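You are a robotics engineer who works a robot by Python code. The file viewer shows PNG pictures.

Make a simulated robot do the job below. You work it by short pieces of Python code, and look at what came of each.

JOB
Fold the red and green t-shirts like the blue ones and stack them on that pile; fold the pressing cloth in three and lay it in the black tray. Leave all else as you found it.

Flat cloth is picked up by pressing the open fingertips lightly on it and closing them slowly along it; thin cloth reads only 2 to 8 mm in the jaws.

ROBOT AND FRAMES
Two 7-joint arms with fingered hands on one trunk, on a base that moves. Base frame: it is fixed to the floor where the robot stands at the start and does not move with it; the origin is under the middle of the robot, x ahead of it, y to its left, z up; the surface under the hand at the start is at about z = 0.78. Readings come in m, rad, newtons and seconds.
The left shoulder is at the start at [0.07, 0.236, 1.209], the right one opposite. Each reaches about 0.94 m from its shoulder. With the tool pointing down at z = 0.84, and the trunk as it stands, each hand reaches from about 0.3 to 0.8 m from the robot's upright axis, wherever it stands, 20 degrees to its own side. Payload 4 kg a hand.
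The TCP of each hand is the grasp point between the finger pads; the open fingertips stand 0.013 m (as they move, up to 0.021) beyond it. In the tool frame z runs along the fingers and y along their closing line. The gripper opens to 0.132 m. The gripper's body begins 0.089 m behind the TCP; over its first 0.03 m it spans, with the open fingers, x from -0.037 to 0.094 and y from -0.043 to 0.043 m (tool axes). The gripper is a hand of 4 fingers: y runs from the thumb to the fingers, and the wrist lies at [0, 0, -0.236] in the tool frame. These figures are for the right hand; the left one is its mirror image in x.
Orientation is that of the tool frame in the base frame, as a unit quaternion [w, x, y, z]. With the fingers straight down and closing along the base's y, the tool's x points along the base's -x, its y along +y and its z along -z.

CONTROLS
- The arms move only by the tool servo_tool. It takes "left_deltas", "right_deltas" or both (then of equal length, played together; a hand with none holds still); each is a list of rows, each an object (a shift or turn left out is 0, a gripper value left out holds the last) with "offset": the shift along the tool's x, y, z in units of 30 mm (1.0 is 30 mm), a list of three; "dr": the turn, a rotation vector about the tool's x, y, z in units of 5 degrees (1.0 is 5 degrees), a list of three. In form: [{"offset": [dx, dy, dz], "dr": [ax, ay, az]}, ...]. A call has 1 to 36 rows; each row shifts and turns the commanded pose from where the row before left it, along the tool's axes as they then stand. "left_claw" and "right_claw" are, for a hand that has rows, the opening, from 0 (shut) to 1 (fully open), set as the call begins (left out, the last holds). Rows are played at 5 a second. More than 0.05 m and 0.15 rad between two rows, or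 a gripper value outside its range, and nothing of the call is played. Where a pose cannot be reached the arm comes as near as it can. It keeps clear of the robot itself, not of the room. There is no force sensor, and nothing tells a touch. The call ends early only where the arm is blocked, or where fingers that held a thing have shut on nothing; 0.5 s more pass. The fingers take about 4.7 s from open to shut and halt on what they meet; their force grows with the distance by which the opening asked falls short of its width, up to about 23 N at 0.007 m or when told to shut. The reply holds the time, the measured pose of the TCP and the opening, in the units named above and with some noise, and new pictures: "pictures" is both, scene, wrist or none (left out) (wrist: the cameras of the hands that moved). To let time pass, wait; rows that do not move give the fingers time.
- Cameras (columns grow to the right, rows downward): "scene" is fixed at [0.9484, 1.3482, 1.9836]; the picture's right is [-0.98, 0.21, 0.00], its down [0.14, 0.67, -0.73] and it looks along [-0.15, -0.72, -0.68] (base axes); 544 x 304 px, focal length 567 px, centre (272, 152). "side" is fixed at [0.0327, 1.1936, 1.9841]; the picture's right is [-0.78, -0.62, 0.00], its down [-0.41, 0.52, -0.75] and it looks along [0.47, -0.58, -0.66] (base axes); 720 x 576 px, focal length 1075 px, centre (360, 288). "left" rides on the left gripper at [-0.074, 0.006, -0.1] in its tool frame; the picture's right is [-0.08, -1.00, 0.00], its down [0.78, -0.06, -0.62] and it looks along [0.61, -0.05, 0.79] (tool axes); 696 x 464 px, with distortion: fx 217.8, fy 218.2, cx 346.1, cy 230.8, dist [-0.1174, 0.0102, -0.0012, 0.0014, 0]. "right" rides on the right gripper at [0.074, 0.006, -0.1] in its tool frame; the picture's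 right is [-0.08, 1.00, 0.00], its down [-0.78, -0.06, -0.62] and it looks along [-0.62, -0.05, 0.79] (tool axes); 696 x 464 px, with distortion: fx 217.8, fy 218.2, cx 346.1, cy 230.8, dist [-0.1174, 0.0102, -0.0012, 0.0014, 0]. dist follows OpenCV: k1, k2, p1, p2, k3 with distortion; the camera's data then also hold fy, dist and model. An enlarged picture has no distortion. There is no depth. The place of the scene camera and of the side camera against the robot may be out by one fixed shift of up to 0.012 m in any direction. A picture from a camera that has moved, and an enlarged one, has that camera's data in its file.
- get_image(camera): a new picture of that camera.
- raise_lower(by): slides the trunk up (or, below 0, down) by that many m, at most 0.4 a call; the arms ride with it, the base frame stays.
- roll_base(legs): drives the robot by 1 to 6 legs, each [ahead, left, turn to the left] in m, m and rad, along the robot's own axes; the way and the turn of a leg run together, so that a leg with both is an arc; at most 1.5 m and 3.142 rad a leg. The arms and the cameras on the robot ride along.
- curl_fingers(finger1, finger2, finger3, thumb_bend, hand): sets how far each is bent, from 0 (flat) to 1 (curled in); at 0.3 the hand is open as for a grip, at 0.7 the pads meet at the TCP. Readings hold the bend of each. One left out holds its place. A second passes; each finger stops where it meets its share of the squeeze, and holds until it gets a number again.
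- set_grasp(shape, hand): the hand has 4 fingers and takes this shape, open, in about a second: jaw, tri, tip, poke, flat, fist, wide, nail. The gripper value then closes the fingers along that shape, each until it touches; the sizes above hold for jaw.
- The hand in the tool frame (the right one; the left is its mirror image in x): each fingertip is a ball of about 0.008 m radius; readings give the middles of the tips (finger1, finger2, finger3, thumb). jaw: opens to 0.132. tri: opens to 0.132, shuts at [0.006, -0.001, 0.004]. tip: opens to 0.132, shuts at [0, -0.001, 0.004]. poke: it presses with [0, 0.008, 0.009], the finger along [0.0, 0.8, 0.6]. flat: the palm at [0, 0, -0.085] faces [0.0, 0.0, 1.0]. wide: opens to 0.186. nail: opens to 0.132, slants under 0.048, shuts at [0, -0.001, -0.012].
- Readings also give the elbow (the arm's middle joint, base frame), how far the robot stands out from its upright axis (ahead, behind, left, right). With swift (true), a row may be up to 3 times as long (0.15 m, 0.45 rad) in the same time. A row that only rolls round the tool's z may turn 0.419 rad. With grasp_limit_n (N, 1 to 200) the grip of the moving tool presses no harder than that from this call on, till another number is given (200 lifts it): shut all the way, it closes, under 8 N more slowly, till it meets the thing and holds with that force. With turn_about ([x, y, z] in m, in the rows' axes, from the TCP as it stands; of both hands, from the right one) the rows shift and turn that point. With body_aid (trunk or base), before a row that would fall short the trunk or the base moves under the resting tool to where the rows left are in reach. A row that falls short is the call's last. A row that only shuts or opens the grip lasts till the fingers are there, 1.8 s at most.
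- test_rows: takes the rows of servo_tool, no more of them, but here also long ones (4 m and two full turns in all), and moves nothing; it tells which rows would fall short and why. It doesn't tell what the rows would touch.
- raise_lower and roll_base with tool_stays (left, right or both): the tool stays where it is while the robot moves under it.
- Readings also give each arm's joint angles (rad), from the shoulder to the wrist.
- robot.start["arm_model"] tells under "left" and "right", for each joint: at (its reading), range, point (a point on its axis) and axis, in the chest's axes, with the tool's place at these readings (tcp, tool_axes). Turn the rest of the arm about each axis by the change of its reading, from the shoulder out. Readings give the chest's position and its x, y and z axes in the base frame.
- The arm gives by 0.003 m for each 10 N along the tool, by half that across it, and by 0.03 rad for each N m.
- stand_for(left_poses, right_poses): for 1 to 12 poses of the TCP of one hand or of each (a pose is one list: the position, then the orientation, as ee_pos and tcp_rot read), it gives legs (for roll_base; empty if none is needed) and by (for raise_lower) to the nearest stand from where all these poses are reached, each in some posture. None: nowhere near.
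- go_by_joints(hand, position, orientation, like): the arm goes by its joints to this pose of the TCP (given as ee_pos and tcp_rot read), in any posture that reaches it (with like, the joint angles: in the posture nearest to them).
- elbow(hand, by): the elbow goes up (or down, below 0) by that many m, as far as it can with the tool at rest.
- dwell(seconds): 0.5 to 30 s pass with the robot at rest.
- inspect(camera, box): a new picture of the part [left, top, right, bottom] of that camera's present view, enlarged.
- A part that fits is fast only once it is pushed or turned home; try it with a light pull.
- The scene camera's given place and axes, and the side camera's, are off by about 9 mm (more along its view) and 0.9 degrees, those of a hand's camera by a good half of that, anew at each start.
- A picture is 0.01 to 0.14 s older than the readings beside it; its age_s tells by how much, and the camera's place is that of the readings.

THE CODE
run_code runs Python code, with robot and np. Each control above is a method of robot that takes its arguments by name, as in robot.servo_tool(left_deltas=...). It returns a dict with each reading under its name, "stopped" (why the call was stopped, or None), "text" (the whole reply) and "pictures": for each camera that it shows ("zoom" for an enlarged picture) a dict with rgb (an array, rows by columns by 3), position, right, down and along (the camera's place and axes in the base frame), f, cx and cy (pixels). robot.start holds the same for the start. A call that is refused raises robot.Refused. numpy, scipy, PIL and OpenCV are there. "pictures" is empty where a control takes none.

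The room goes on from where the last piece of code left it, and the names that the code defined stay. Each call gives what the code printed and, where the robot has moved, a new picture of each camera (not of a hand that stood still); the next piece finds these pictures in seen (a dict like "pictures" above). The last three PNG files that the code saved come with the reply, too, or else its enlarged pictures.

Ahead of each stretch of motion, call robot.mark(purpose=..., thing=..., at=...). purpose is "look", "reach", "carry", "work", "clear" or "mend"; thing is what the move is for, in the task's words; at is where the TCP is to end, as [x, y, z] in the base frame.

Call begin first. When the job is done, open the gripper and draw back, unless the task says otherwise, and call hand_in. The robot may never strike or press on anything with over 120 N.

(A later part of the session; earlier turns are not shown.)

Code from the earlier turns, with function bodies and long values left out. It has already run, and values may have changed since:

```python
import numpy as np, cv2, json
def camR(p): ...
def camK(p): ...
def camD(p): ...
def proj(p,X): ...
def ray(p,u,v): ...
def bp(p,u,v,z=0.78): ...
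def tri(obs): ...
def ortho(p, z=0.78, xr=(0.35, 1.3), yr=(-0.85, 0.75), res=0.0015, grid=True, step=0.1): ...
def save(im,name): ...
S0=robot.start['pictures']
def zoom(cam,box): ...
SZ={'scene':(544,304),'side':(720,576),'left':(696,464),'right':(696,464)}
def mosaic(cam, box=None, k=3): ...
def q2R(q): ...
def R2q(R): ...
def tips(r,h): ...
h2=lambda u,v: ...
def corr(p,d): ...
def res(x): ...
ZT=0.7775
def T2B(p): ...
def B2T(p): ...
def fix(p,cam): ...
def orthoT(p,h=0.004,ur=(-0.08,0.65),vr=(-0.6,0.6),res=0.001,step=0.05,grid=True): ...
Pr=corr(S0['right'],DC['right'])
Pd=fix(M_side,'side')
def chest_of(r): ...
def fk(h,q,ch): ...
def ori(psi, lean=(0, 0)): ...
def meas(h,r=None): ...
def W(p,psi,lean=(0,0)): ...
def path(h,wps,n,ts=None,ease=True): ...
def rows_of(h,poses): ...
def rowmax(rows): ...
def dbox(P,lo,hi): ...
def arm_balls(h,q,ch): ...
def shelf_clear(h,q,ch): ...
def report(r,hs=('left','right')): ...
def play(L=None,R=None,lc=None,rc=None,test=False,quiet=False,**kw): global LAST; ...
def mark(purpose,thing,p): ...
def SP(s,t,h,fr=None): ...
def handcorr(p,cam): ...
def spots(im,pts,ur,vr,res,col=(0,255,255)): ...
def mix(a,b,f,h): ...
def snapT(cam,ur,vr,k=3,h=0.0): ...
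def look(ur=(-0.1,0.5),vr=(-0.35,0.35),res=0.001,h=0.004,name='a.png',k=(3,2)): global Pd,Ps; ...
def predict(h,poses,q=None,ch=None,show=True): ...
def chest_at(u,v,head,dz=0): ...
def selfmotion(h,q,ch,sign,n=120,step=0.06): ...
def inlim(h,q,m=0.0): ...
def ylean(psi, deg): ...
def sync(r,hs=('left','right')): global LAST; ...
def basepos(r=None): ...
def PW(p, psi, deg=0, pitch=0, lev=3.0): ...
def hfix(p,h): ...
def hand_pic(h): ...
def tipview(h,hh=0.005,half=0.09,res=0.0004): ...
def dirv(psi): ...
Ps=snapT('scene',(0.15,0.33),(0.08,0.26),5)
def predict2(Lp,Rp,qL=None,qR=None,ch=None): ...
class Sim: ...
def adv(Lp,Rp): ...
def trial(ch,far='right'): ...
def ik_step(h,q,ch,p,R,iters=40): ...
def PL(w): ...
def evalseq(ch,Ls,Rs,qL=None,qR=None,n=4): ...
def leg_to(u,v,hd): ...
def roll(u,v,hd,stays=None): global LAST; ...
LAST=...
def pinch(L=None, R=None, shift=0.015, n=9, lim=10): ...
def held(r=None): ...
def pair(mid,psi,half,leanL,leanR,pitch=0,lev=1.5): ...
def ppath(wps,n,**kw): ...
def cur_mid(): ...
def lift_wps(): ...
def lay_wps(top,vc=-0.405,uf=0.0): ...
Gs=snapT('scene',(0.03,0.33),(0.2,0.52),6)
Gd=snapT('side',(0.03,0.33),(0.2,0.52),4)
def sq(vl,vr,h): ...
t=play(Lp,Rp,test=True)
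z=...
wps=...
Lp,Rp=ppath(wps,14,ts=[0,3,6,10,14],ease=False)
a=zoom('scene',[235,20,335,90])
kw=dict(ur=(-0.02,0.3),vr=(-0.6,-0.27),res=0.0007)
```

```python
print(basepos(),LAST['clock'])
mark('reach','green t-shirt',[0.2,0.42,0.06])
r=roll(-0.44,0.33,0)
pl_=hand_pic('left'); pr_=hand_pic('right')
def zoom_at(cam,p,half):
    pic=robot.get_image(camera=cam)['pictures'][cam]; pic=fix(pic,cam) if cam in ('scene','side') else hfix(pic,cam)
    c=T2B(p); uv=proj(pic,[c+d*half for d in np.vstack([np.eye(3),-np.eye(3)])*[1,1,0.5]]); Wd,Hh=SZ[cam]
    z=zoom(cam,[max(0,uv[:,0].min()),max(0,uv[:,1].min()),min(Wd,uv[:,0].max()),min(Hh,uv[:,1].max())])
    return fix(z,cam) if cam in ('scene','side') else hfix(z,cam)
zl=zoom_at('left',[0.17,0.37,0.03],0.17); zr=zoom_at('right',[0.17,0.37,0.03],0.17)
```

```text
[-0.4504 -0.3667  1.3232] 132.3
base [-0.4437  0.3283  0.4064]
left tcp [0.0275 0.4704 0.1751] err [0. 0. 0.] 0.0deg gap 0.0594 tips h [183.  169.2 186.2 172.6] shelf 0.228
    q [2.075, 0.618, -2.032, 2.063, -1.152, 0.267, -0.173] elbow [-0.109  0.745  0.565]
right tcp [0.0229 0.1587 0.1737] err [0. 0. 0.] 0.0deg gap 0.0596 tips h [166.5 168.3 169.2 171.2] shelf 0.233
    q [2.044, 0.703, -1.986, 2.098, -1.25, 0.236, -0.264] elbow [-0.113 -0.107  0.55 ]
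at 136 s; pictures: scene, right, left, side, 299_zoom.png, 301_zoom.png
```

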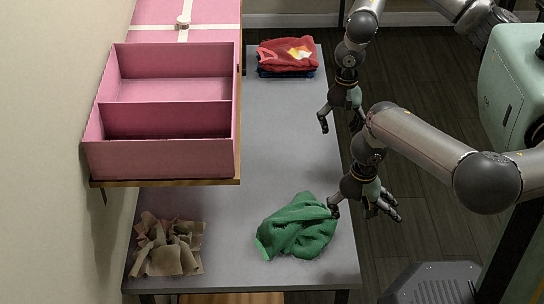

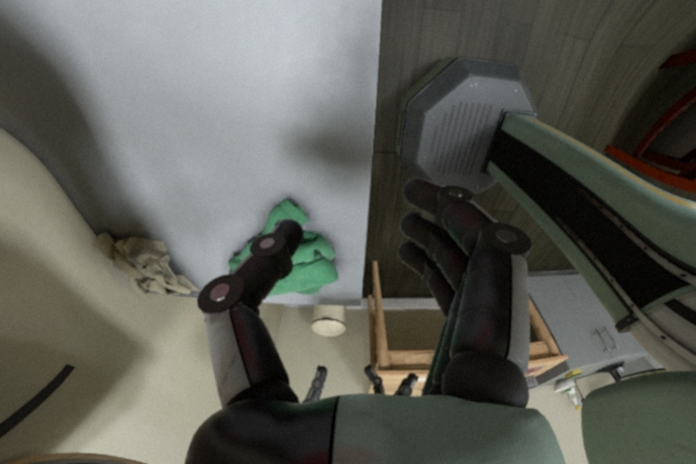

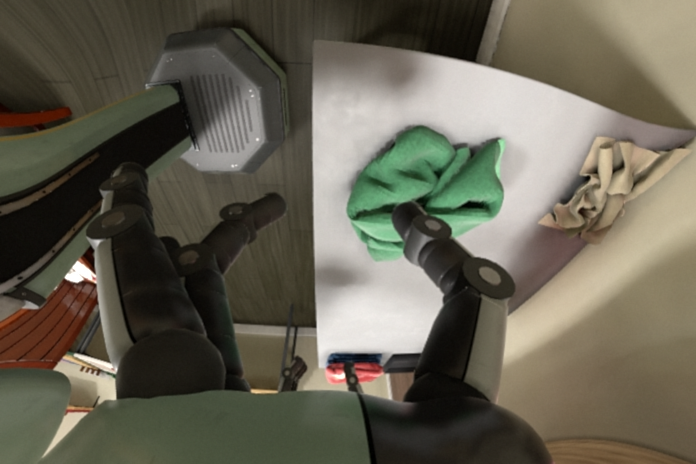

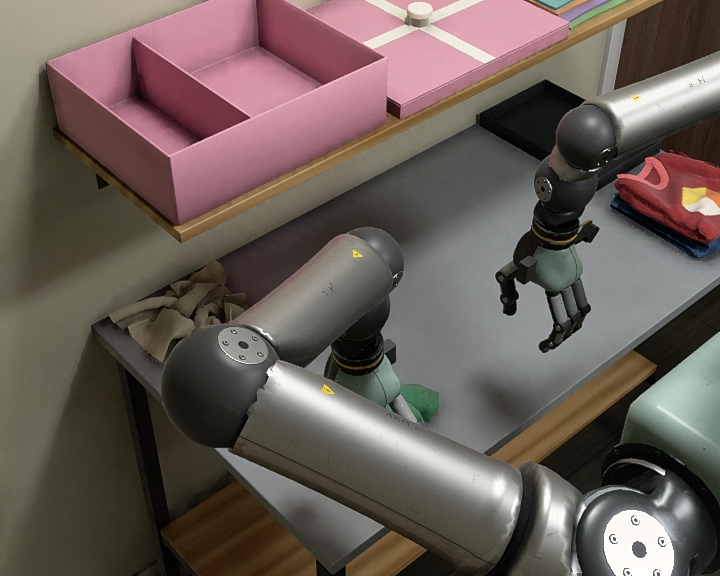

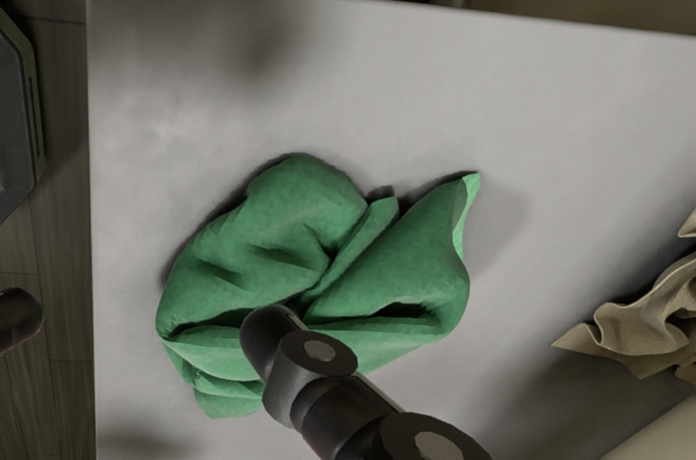

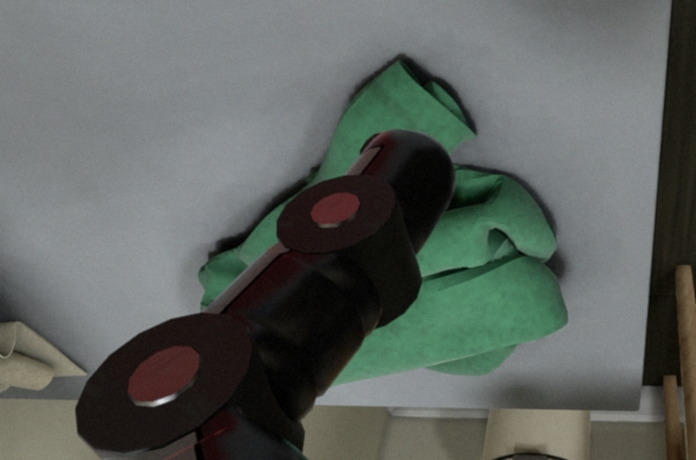

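```python
for nm,ob in [('L cuff a',[(Gs,345,525),(Gd,388,612)]),('L cuff b',[(Gs,383,512),(Gd,420,623)]),('L cuff (hand)',[(Gs,383,512),(Gd,420,623),(zl,372,203)]),('L cuff (hand2)',[(Gs,345,525),(Gd,388,612),(zl,397,197)]),('collar tip',[(Gs,232,565),(Gd,267,571),(zl,479,173)]),('R cuff far',[(Gs,490,139),(Gd,973,423),(zr,400,60)]),('R cuff near',[(Gd,930,542),(zr,475,135)]),('top',[(Gs,655,290),(Gd,835,625),(zl,160,335)])]:
    X,e=tri(ob); print(nm,B2T(X),np.round(e,4))
```

```text
L cuff a [0.1931 0.4593 0.008 ] [0.0007 0.0007]
L cuff b [0.1768 0.4576 0.0148] [0.0009 0.0009]
L cuff (hand) [0.1773 0.4554 0.0133] [0.0019 0.0012 0.0021]
L cuff (hand2) [0.1937 0.4581 0.0081] [0.0018 0.0005 0.0023]
collar tip [0.2428 0.4746 0.0025] [0.0011 0.0019 0.003 ]
R cuff far [0.1146 0.2386 0.0123] [0.0017 0.0022 0.0012]
R cuff near [0.0901 0.2862 0.0027] [0.0011 0.0011]
top [0.0494 0.3748 0.0601] [0.0036 0.0025 0.0056]
at 136 s; pictures: none, as the robot has not moved
```

```python
gl=np.array([0.183,0.450,0.06]); gr=np.array([0.122,0.272,0.055])
Lp=path('left',[PW([0.13,0.46,0.12],168,6,0),PW(gl,162,8,4)],14); Rp=path('right',[PW([0.085,0.235,0.11],202,-3),PW(gr,214,-2)],14)
predict2(Lp,Rp); t=play(Lp,Rp,test=True)
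if 'every row' in t['text']:
    mark('reach','green t-shirt',gl)
    r=play(Lp,Rp,lc=0.03,rc=0.045)
    save(np.hstack([tipview('left',0.016,0.07,0.0003),tipview('right',0.014,0.07,0.0003)]),'a.png')
    save(zoom('left',[240,120,460,270])['rgb'],'b.png'); save(zoom('right',[240,140,460,290])['rgb'],'c.png')
```

```text
arm-arm 0.080 @14 | shelf L 0.044 @14 R 0.120 @14 | ikerr 0.000 0.000 [ 1.76  0.13 -2.31  1.01 -1.04  0.71 -0.95] [ 1.78  0.15 -2.15  1.38 -1.09  0.36 -0.92]
[array([0.017, 0.031]), array([0.016, 0.046])]
every row is in reach
left fingertips at the last pose, as now bent (base frame): [[0.653, 0.537, 0.863], [0.696, 0.485, 0.841], [0.633, 0.496, 0.868], [0.765, 0.448, 0.832]]
right fingertips at the last pose, as now bent (base frame): [[0.616, 0.264, 0.833], [0.607, 0.285, 0.833], [0.597, 0.306, 0.834], [0.677, 0.318, 0.83]]
left tcp [0.1837 0.4504 0.0641] err [ 1.  -0.3 -0.1] 0.2deg gap 0.0292 tips h [84.7 61.7 91.7 57.7] shelf 0.045
    q [1.758, 0.143, -2.279, 1.035, -1.063, 0.675, -0.951] elbow [-0.032  0.594  0.477]
right tcp [0.1225 0.2724 0.0593] err [1.  0.9 0.1] 0.3deg gap 0.0448 tips h [54.9 55.7 56.2 54.9] shelf 0.122
    q [1.78, 0.164, -2.126, 1.398, -1.114, 0.346, -0.918] elbow [-0.029  0.066  0.489]
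at 140 s; pictures: scene, right, left, side, a.png, b.png, c.png
```

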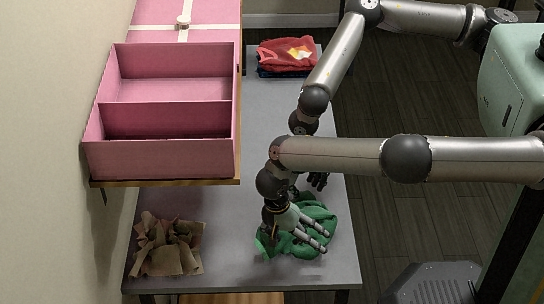

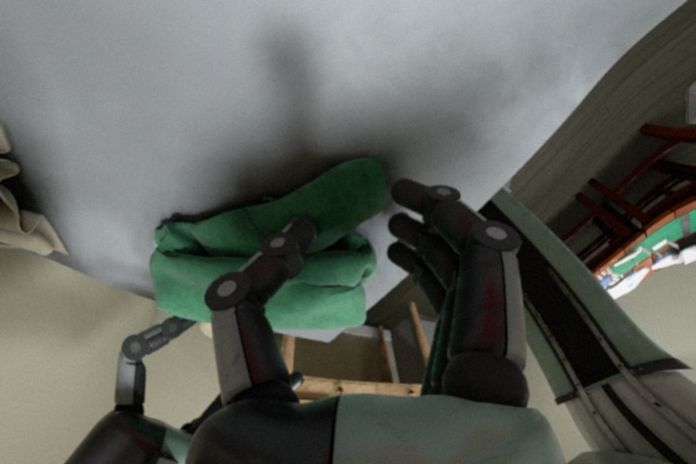

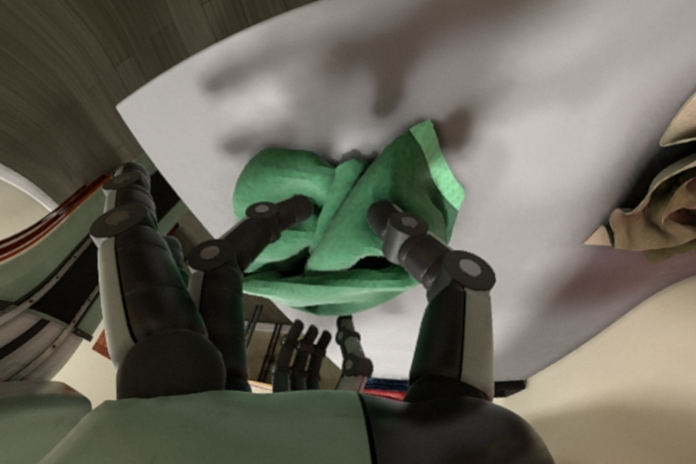

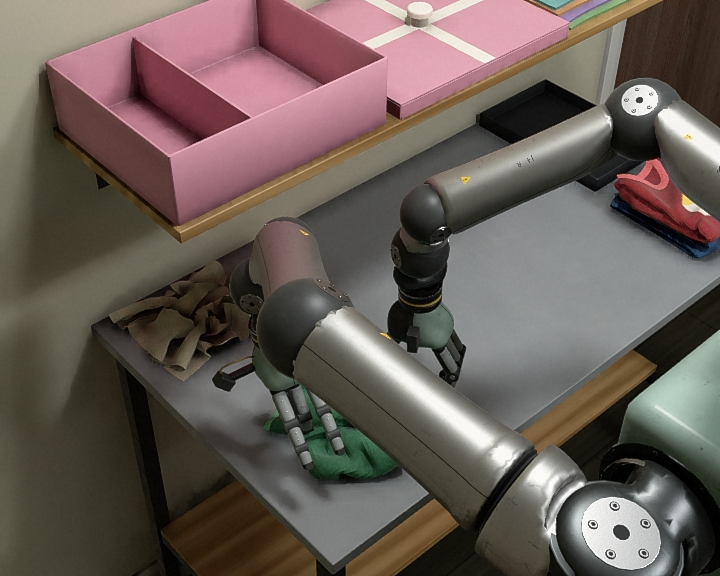

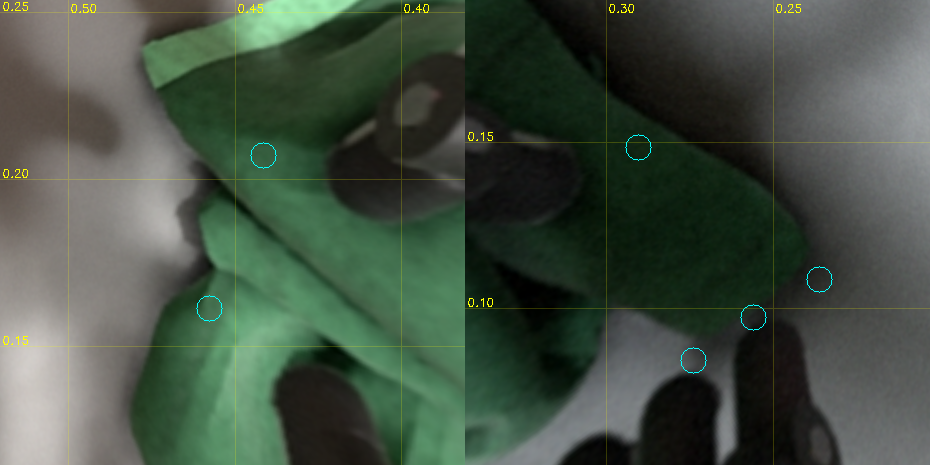

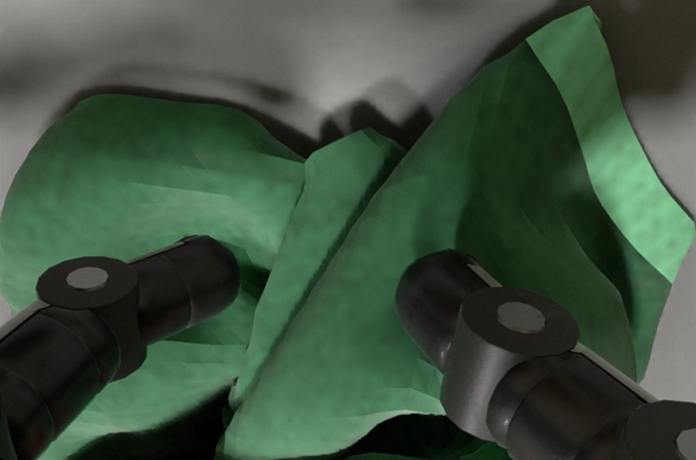

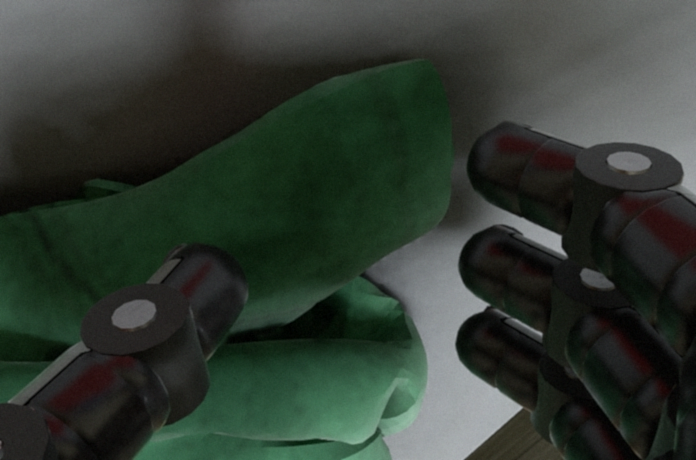

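```python
gl=np.array([0.1795,0.4475,0.0215]); gr=np.array([0.124,0.272,0.0105])
Lp=path('left',[PW(gl+[0,0,0.035],215,13,14),PW(gl+[0,0,0.018],238,15,17),PW(gl,238,15,17)],16,ts=[0,7,11,15]); Rp=path('right',[PW(gr+[0,0,0.02],214,-2,lev=1.5),PW(gr,214,-2,lev=1.5)],16,ts=[0,10,15])
predict2(Lp,Rp); t=play(Lp,Rp,test=True)
if 'every row' in t['text']:
    r=play(Lp,Rp)
    save(np.hstack([tipview('left',0.016,0.07,0.0003),tipview('right',0.014,0.07,0.0003)]),'a.png')
    save(zoom('left',[240,120,460,270])['rgb'],'b.png'); save(zoom('scene',[240,210,320,275])['rgb'],'c.png')
```

```text
arm-arm 0.084 @1 | shelf L 0.041 @3 R 0.120 @1 | ikerr 0.000 0.000 [ 1.46  0.55 -1.77  1.27 -0.98  0.29  0.16] [ 1.7   0.16 -2.16  1.36 -1.04  0.28 -0.93]
[array([0.006, 0.14 ]), array([0.005, 0.003])]
every row is in reach
left fingertips at the last pose, as now bent (base frame): [[0.639, 0.419, 0.842], [0.71, 0.449, 0.806], [0.673, 0.39, 0.853], [0.743, 0.48, 0.791]]
right fingertips at the last pose, as now bent (base frame): [[0.624, 0.267, 0.787], [0.616, 0.288, 0.788], [0.606, 0.309, 0.788], [0.672, 0.314, 0.788]]
left tcp [0.1802 0.4493 0.0286] err [1.4 0.8 3. ] 0.4deg gap 0.0292 tips h [67.3 31.4 79.7 18.9] shelf 0.095
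    q [1.459, 0.559, -1.745, 1.292, -0.998, 0.269, 0.164] elbow [-0.069  0.725  0.39 ]
right tcp [0.1247 0.2727 0.0179] err [1.4 1.3 3.2] 0.5deg gap 0.0444 tips h [12.4 13.1 13.5 14.6] shelf 0.132
    q [1.723, 0.162, -2.171, 1.386, -1.019, 0.281, -0.909] elbow [-0.027  0.067  0.465]
at 144 s; pictures: scene, right, left, side, a.png, b.png, c.png
```

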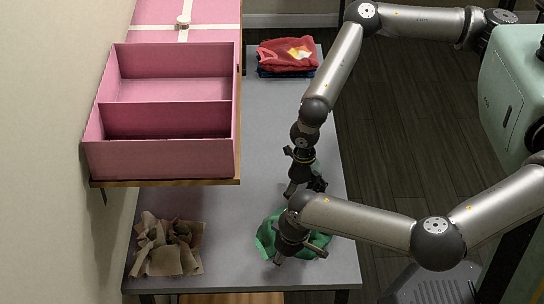

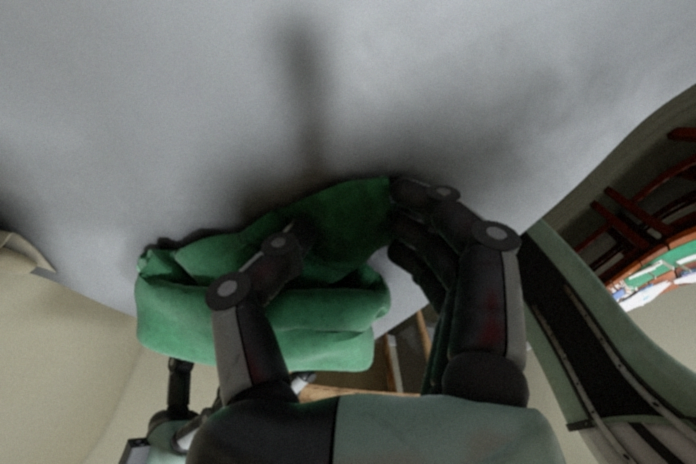

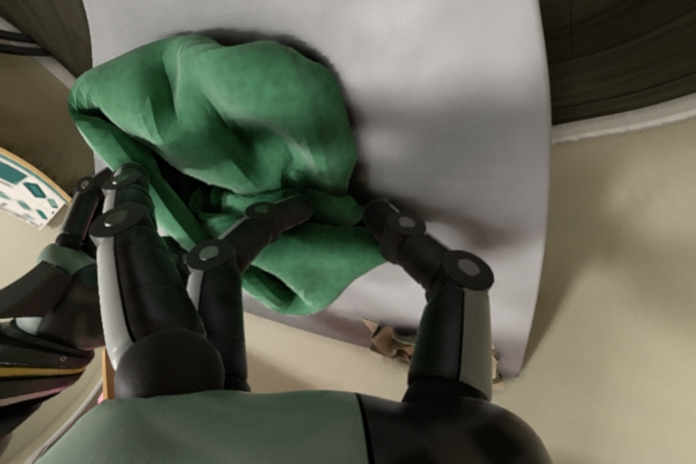

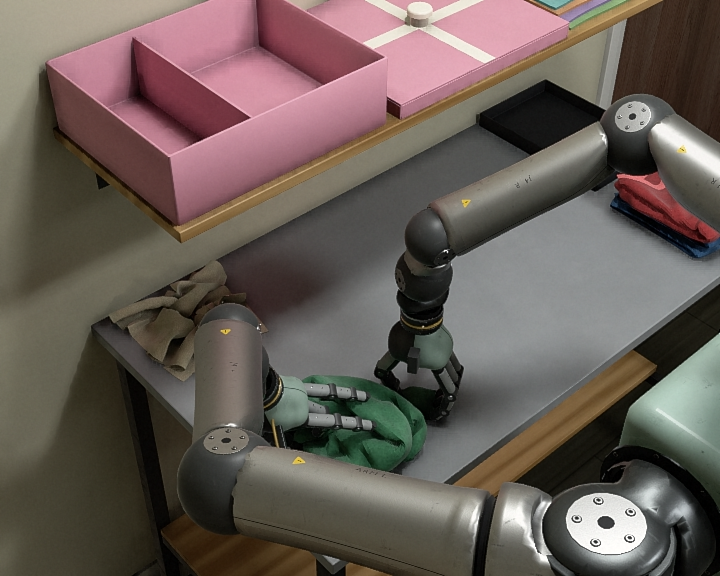

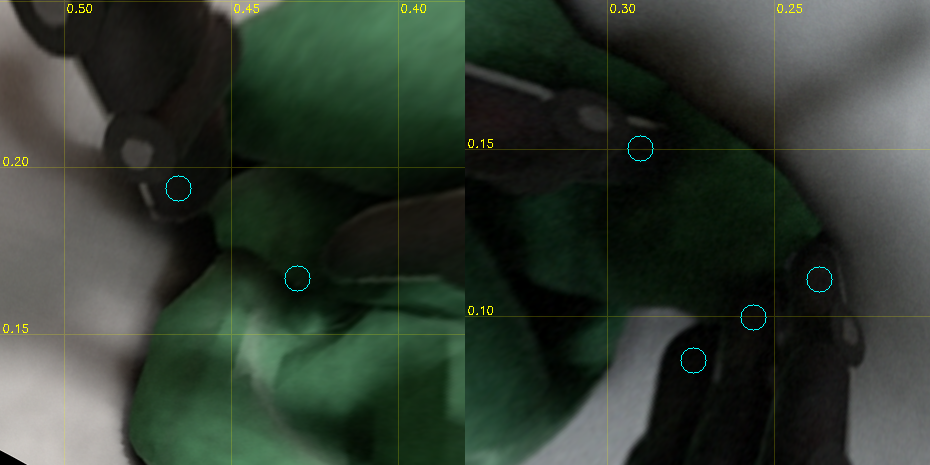

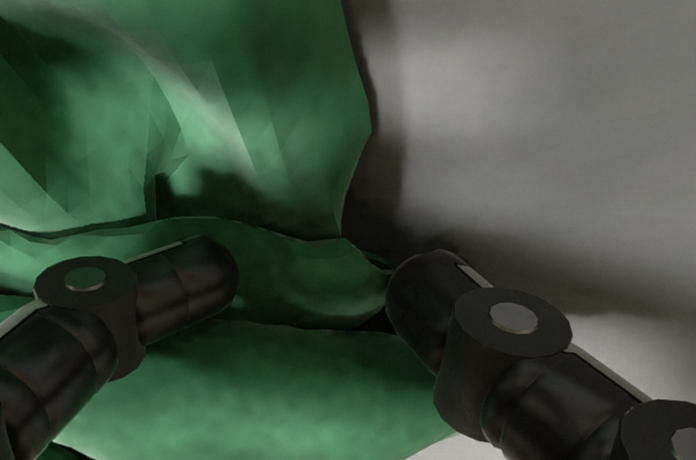

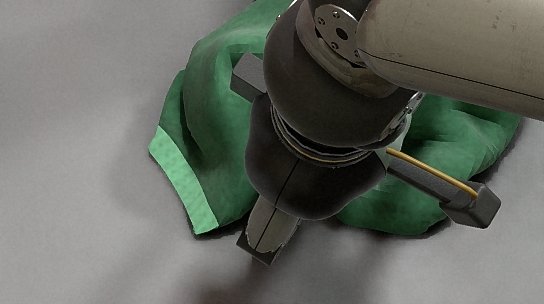

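```python
d=dirv(238); g2=gl+0.009*d+[0,0,-0.0035]
Lp=path('left',[PW(gl+0.003*d+[0,0,-0.003],238,15,10),PW(g2,238,15,10),PW(g2,238,15,10)],10,ts=[0,2,6,10],ease=False)
g3=gr-0.010*dirv(214)+[0,0,0.0005]
Rp=path('right',[PW(g3,214,-2,lev=1.5),PW(g3,214,-2,lev=1.5)],10,ts=[0,8,10],ease=False)
r=play(Lp,Rp,lc=0,rc=0,grasp_limit_n=14); held()
a=zoom('left',[240,120,460,270]); b=zoom('right',[240,140,460,290])
```

```text
left tcp [0.1744 0.4402 0.0236] err [ 0.6 -0.3  1.4] 0.3deg gap 0.0 tips h [39.6 19.4 49.9 18.1] shelf 0.109
    q [1.468, 0.546, -1.751, 1.395, -1.009, 0.103, 0.264] elbow [-0.067  0.722  0.392]
right tcp [0.1332 0.2788 0.0177] err [1.5 1.8 2.5] 0.4deg gap 0.0016 tips h [14.  12.4 13.5 14.1] shelf 0.124
    q [1.716, 0.133, -2.175, 1.332, -1.025, 0.307, -0.929] elbow [-0.026  0.077  0.463]
left tip-thumb 0.0169 [[-0.0006, 0.0077, 0.0061], [-0.0007, -0.009, 0.0035]]
right tip-thumb 0.0210 [[-0.0004, 0.0072, 0.0055], [0.0008, -0.0137, 0.0033]]
at 147 s; pictures: scene, right, left, side, 318_zoom.png, 319_zoom.png
```

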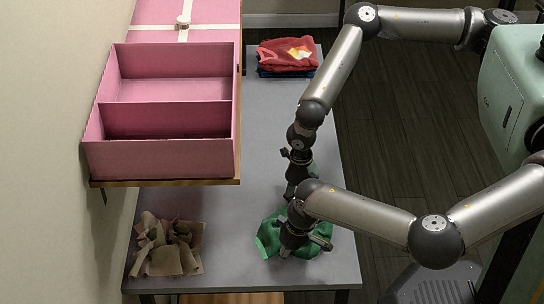

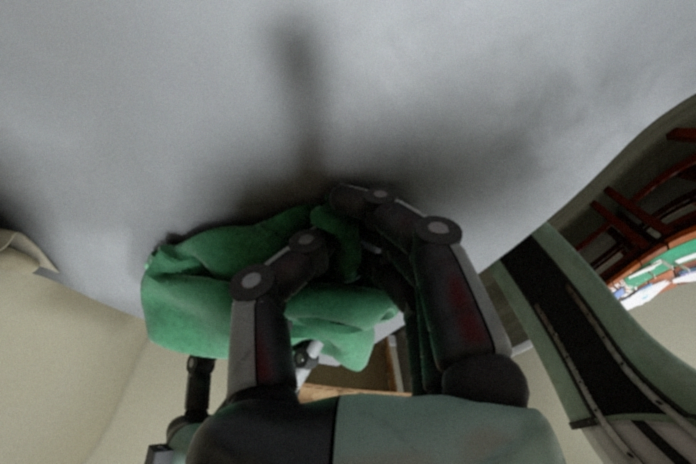

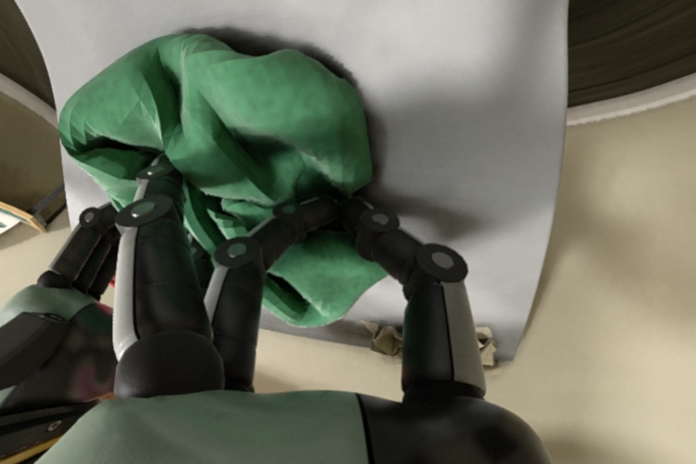

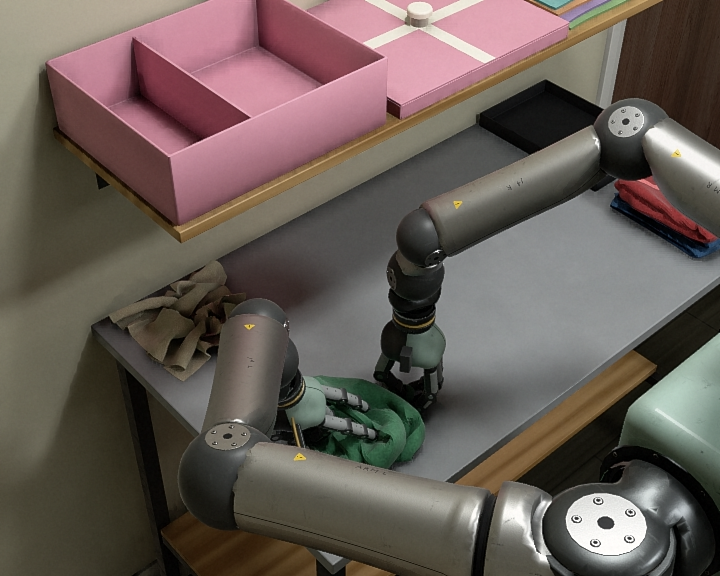

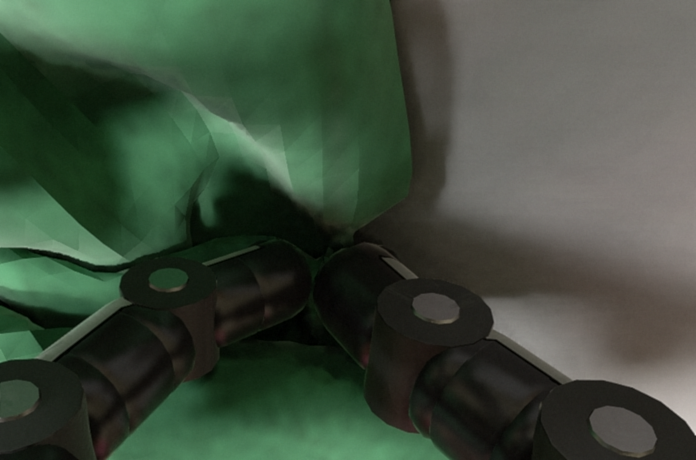

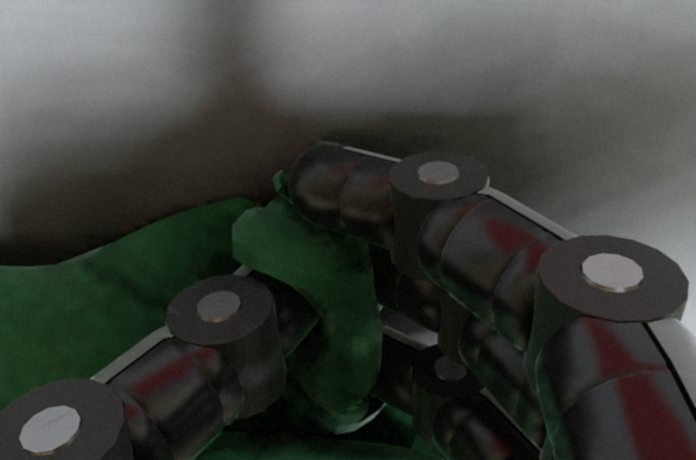

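```python
mark('work','green t-shirt',[0.15,0.05,0.06])
Lp=path('left',[PW([0.176,0.452,0.05],236,14,10),PW([0.176,0.475,0.075],234,12,8)],8); Rp=path('right',[PW([0.13,0.265,0.03],218,-2),PW([0.125,0.215,0.045],228,-2)],8)
predict2(Lp,Rp); r=play(Lp,Rp); held()
a=zoom('left',[160,60,500,330]); b=zoom('scene',[230,170,350,275])
```

```text
arm-arm 0.103 @1 | shelf L 0.091 @8 R 0.119 @3 | ikerr 0.000 0.000 [ 1.59  0.57 -1.76  1.38 -1.15  0.2   0.19] [ 1.83  0.25 -2.25  1.45 -1.02  0.36 -1.2 ]
left tcp [0.1756 0.4759 0.0789] err [ 0.4  0.5 -0.3] 0.4deg gap 0.0 tips h [84.8 74.2 94.8 73.7] shelf 0.094
    q [1.585, 0.583, -1.745, 1.408, -1.157, 0.183, 0.201] elbow [-0.071  0.733  0.428]
right tcp [0.1252 0.2147 0.0492] err [ 0.7  0.3 -0. ] 0.5deg gap 0.0008 tips h [45.9 42.3 46.  45.4] shelf 0.121
    q [1.827, 0.257, -2.234, 1.468, -1.035, 0.356, -1.19] elbow [-0.036  0.033  0.499]
left tip-thumb 0.0179 [[-0.0008, 0.0087, 0.0064], [-0.0007, -0.009, 0.0035]]
right tip-thumb 0.0210 [[-0.0003, 0.0088, 0.0074], [0.0001, -0.0118, 0.0032]]
at 149 s; pictures: scene, right, left, side, 322_zoom.png, 323_zoom.png
```

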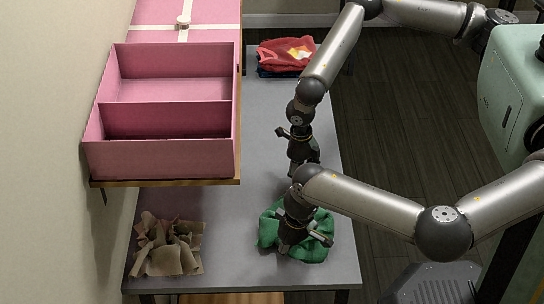

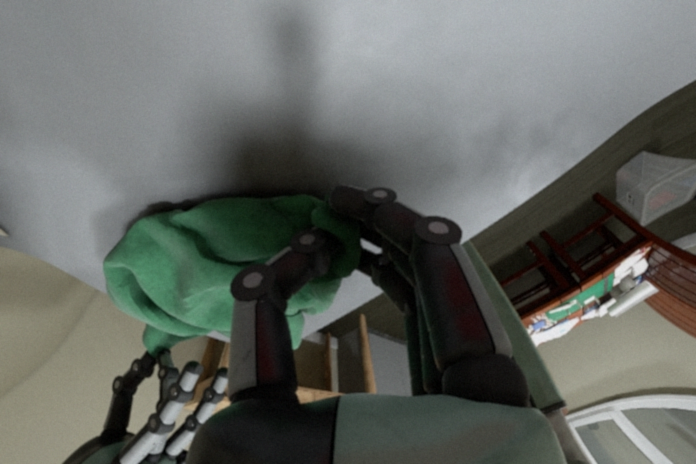

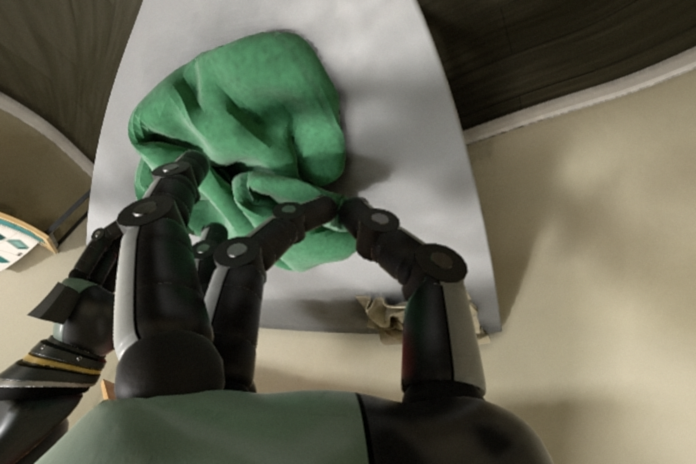

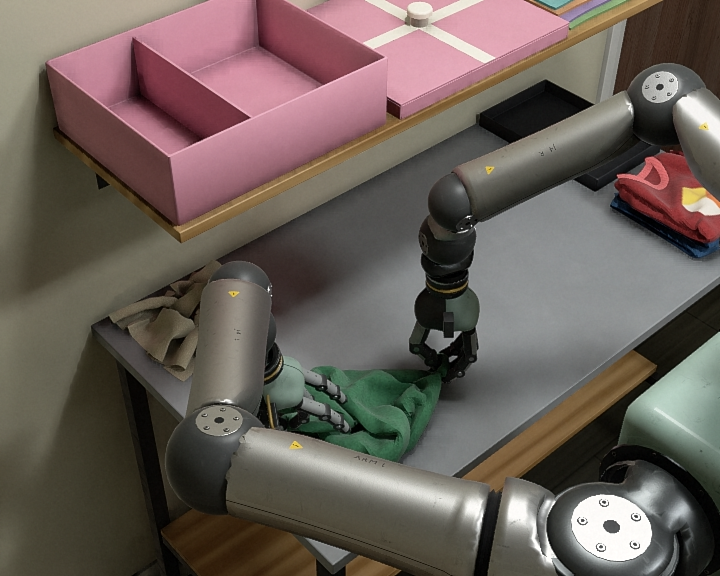

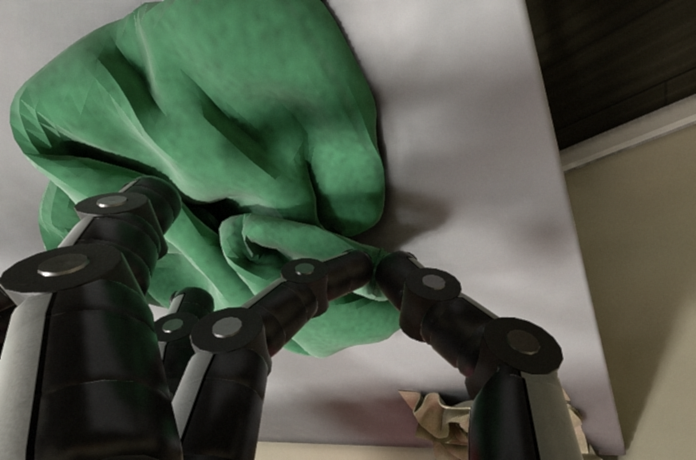

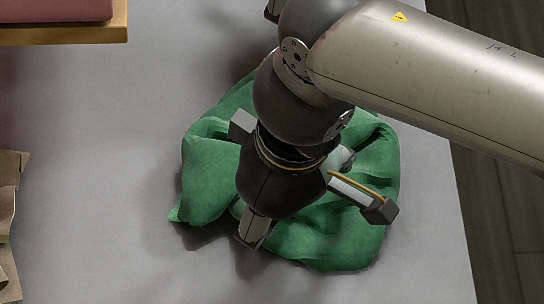

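```python
Lp=path('left',[PW([0.17,0.495,0.085],225,10,5)],14); Rp=path('right',[PW([0.14,0.14,0.06],238,-2),PW([0.155,0.075,0.075],245,-2)],14)
predict2(Lp,Rp); r=play(Lp,Rp); held()
look(ur=(-0.03,0.4),vr=(0.0,0.56),res=0.0008,h=0.02,name='a.png',k=(4,2))
save(Ps['rgb'],'b.png'); save(Pd['rgb'],'c.png')
```

```text
arm-arm 0.200 @1 | shelf L 0.087 @14 R 0.085 @14 | ikerr 0.000 0.000 [ 1.64  0.57 -1.8   1.38 -1.21  0.22  0.04] [ 1.93  0.45 -2.39  1.43 -1.02  0.43 -1.75]
left tcp [0.17   0.4948 0.0883] err [ 0.8 -0.5 -0.9] 0.2deg gap 0.0 tips h [91.3 83.1 99.5 83.5] shelf 0.088
    q [1.632, 0.571, -1.791, 1.393, -1.213, 0.216, 0.044] elbow [-0.069  0.729  0.444]
right tcp [0.1553 0.0744 0.0793] err [0.5 0.1 0.1] 0.3deg gap 0.0006 tips h [76.1 72.4 76.3 76.2] shelf 0.086
    q [1.861, 0.511, -2.232, 1.41, -1.152, 0.347, -1.819] elbow [-0.064 -0.051  0.504]
left tip-thumb 0.0179 [[-0.0008, 0.0087, 0.0064], [-0.0007, -0.009, 0.0035]]
right tip-thumb 0.0216 [[-0.0003, 0.0088, 0.0074], [-0.0006, -0.0122, 0.0025]]
at 153 s; pictures: scene, right, left, side, a.png, b.png, c.png
```

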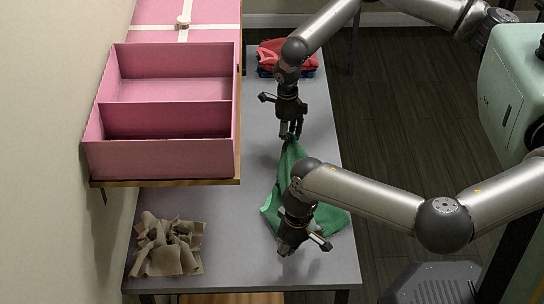

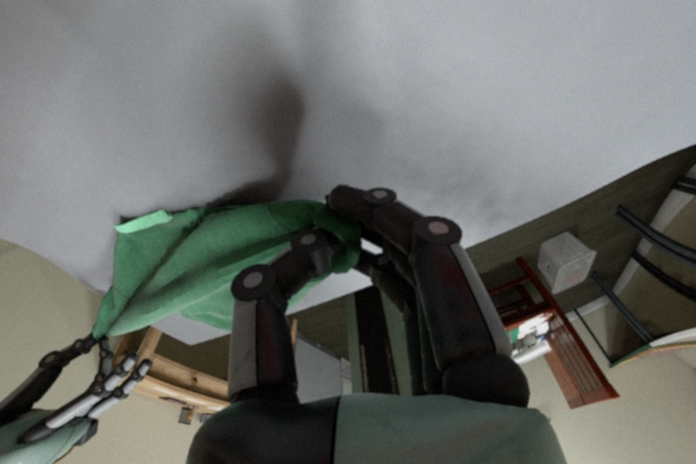

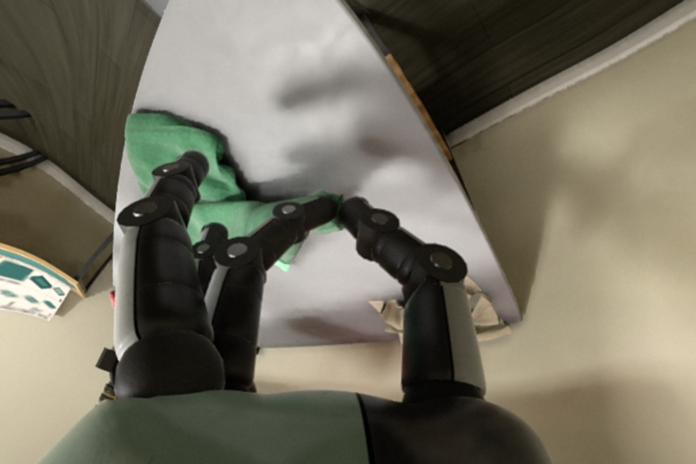

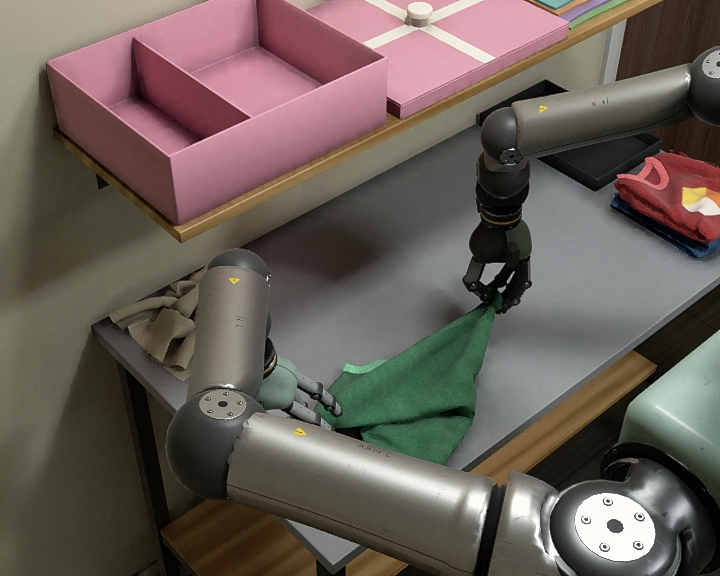

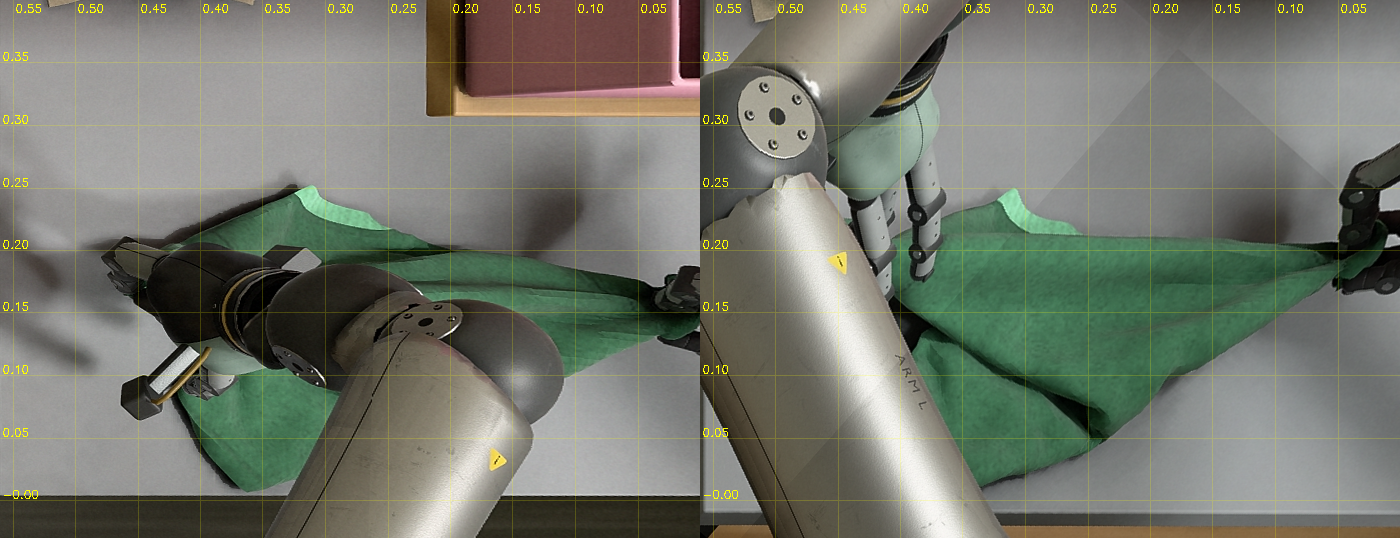

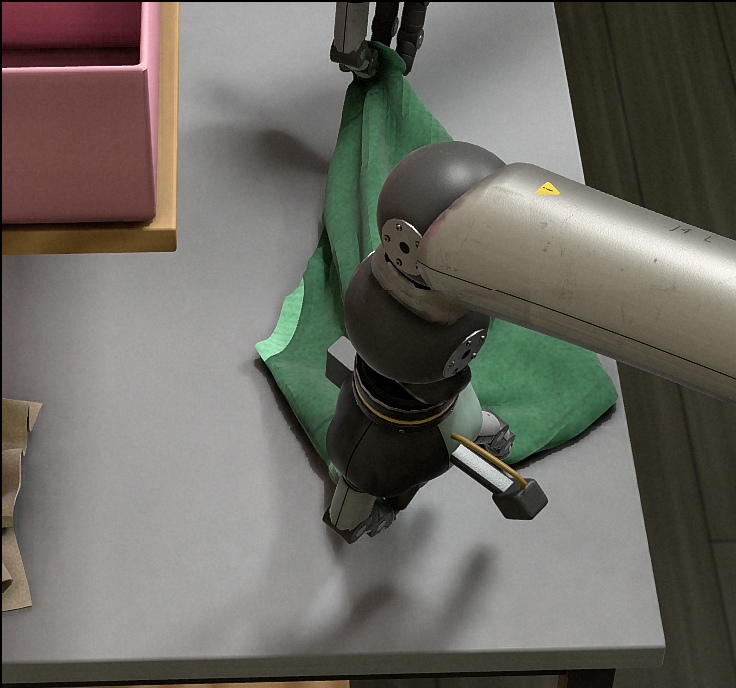

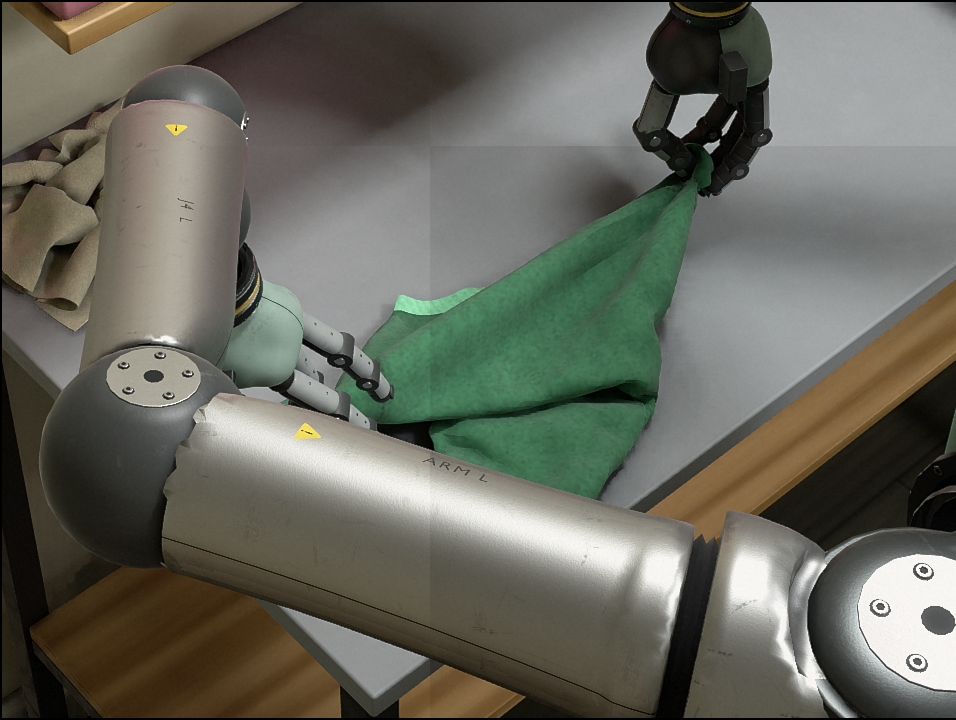

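```python
print(LAST['clock'],basepos())
a=zoom('right',[80,170,370,363]); b=zoom('left',[110,90,380,290]); c=zoom('scene',[250,125,330,225])
```

```text
151.9 [-0.4437  0.3286  0.4064]
at 153 s; pictures: 337_zoom.png, 338_zoom.png, 339_zoom.png
```

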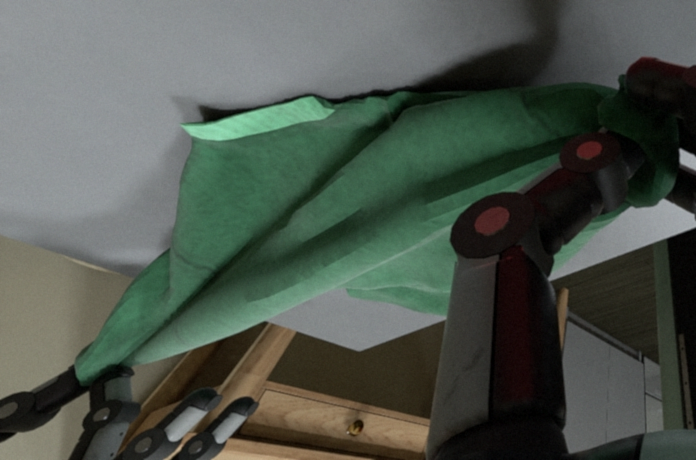

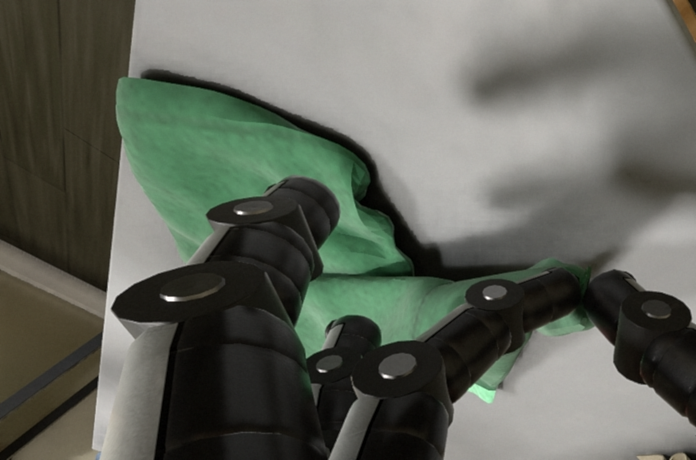

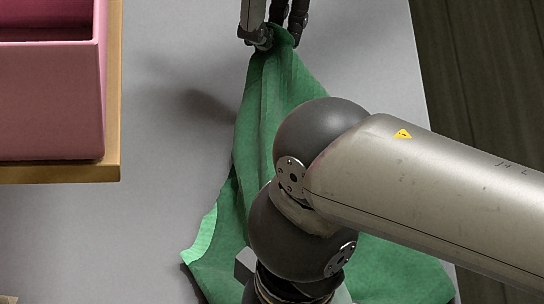

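```python
mark('work','green t-shirt',[0.095,0.075,0.04])
Lp=path('left',[PW([0.17,0.497,0.108],222,10,5),PW([0.135,0.497,0.08],218,10,4),PW([0.105,0.497,0.042],215,10,4)],14)
Rp=path('right',[PW([0.165,0.075,0.112],243,0),PW([0.128,0.075,0.08],238,3),PW([0.095,0.075,0.036],232,5)],14)
predict2(Lp,Rp); r=play(Lp,Rp); held()
look(ur=(-0.03,0.34),vr=(0.0,0.56),res=0.0008,h=0.012,name='a.png',k=(4,2))
kw=dict(ur=(-0.03,0.34),vr=(0.0,0.56),res=0.0008)
save(np.hstack([orthoT(hand_pic('left'),0.015,**kw),orthoT(hand_pic('right'),0.012,**kw)]),'b.png')
```

```text
arm-arm 0.328 @14 | shelf L 0.081 @3 R 0.074 @3 | ikerr 0.000 0.000 [ 1.57  0.68 -1.82  1.63 -1.15  0.11 -0.02] [ 1.82  0.62 -2.21  1.73 -1.12  0.04 -1.4 ]
left tcp [0.1048 0.4968 0.0457] err [ 0.6 -0.5 -0.5] 0.4deg gap 0.0 tips h [47.2 40.4 55.6 41.1] shelf 0.148
    q [1.583, 0.682, -1.834, 1.648, -1.133, 0.112, -0.003] elbow [-0.09   0.763  0.428]
right tcp [0.0946 0.0747 0.0396] err [ 0.4  0.1 -0.6] 0.2deg gap 0.0004 tips h [38.9 32.7 34.3 35.6] shelf 0.163
    q [1.815, 0.634, -2.196, 1.738, -1.133, 0.038, -1.4] elbow [-0.081 -0.089  0.485]
left tip-thumb 0.0179 [[-0.0008, 0.0087, 0.0064], [-0.0007, -0.009, 0.0035]]
right tip-thumb 0.0226 [[-0.0003, 0.0088, 0.0074], [0.0005, -0.0134, 0.0033]]
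at 156 s; pictures: scene, right, left, side, a.png, b.png
```

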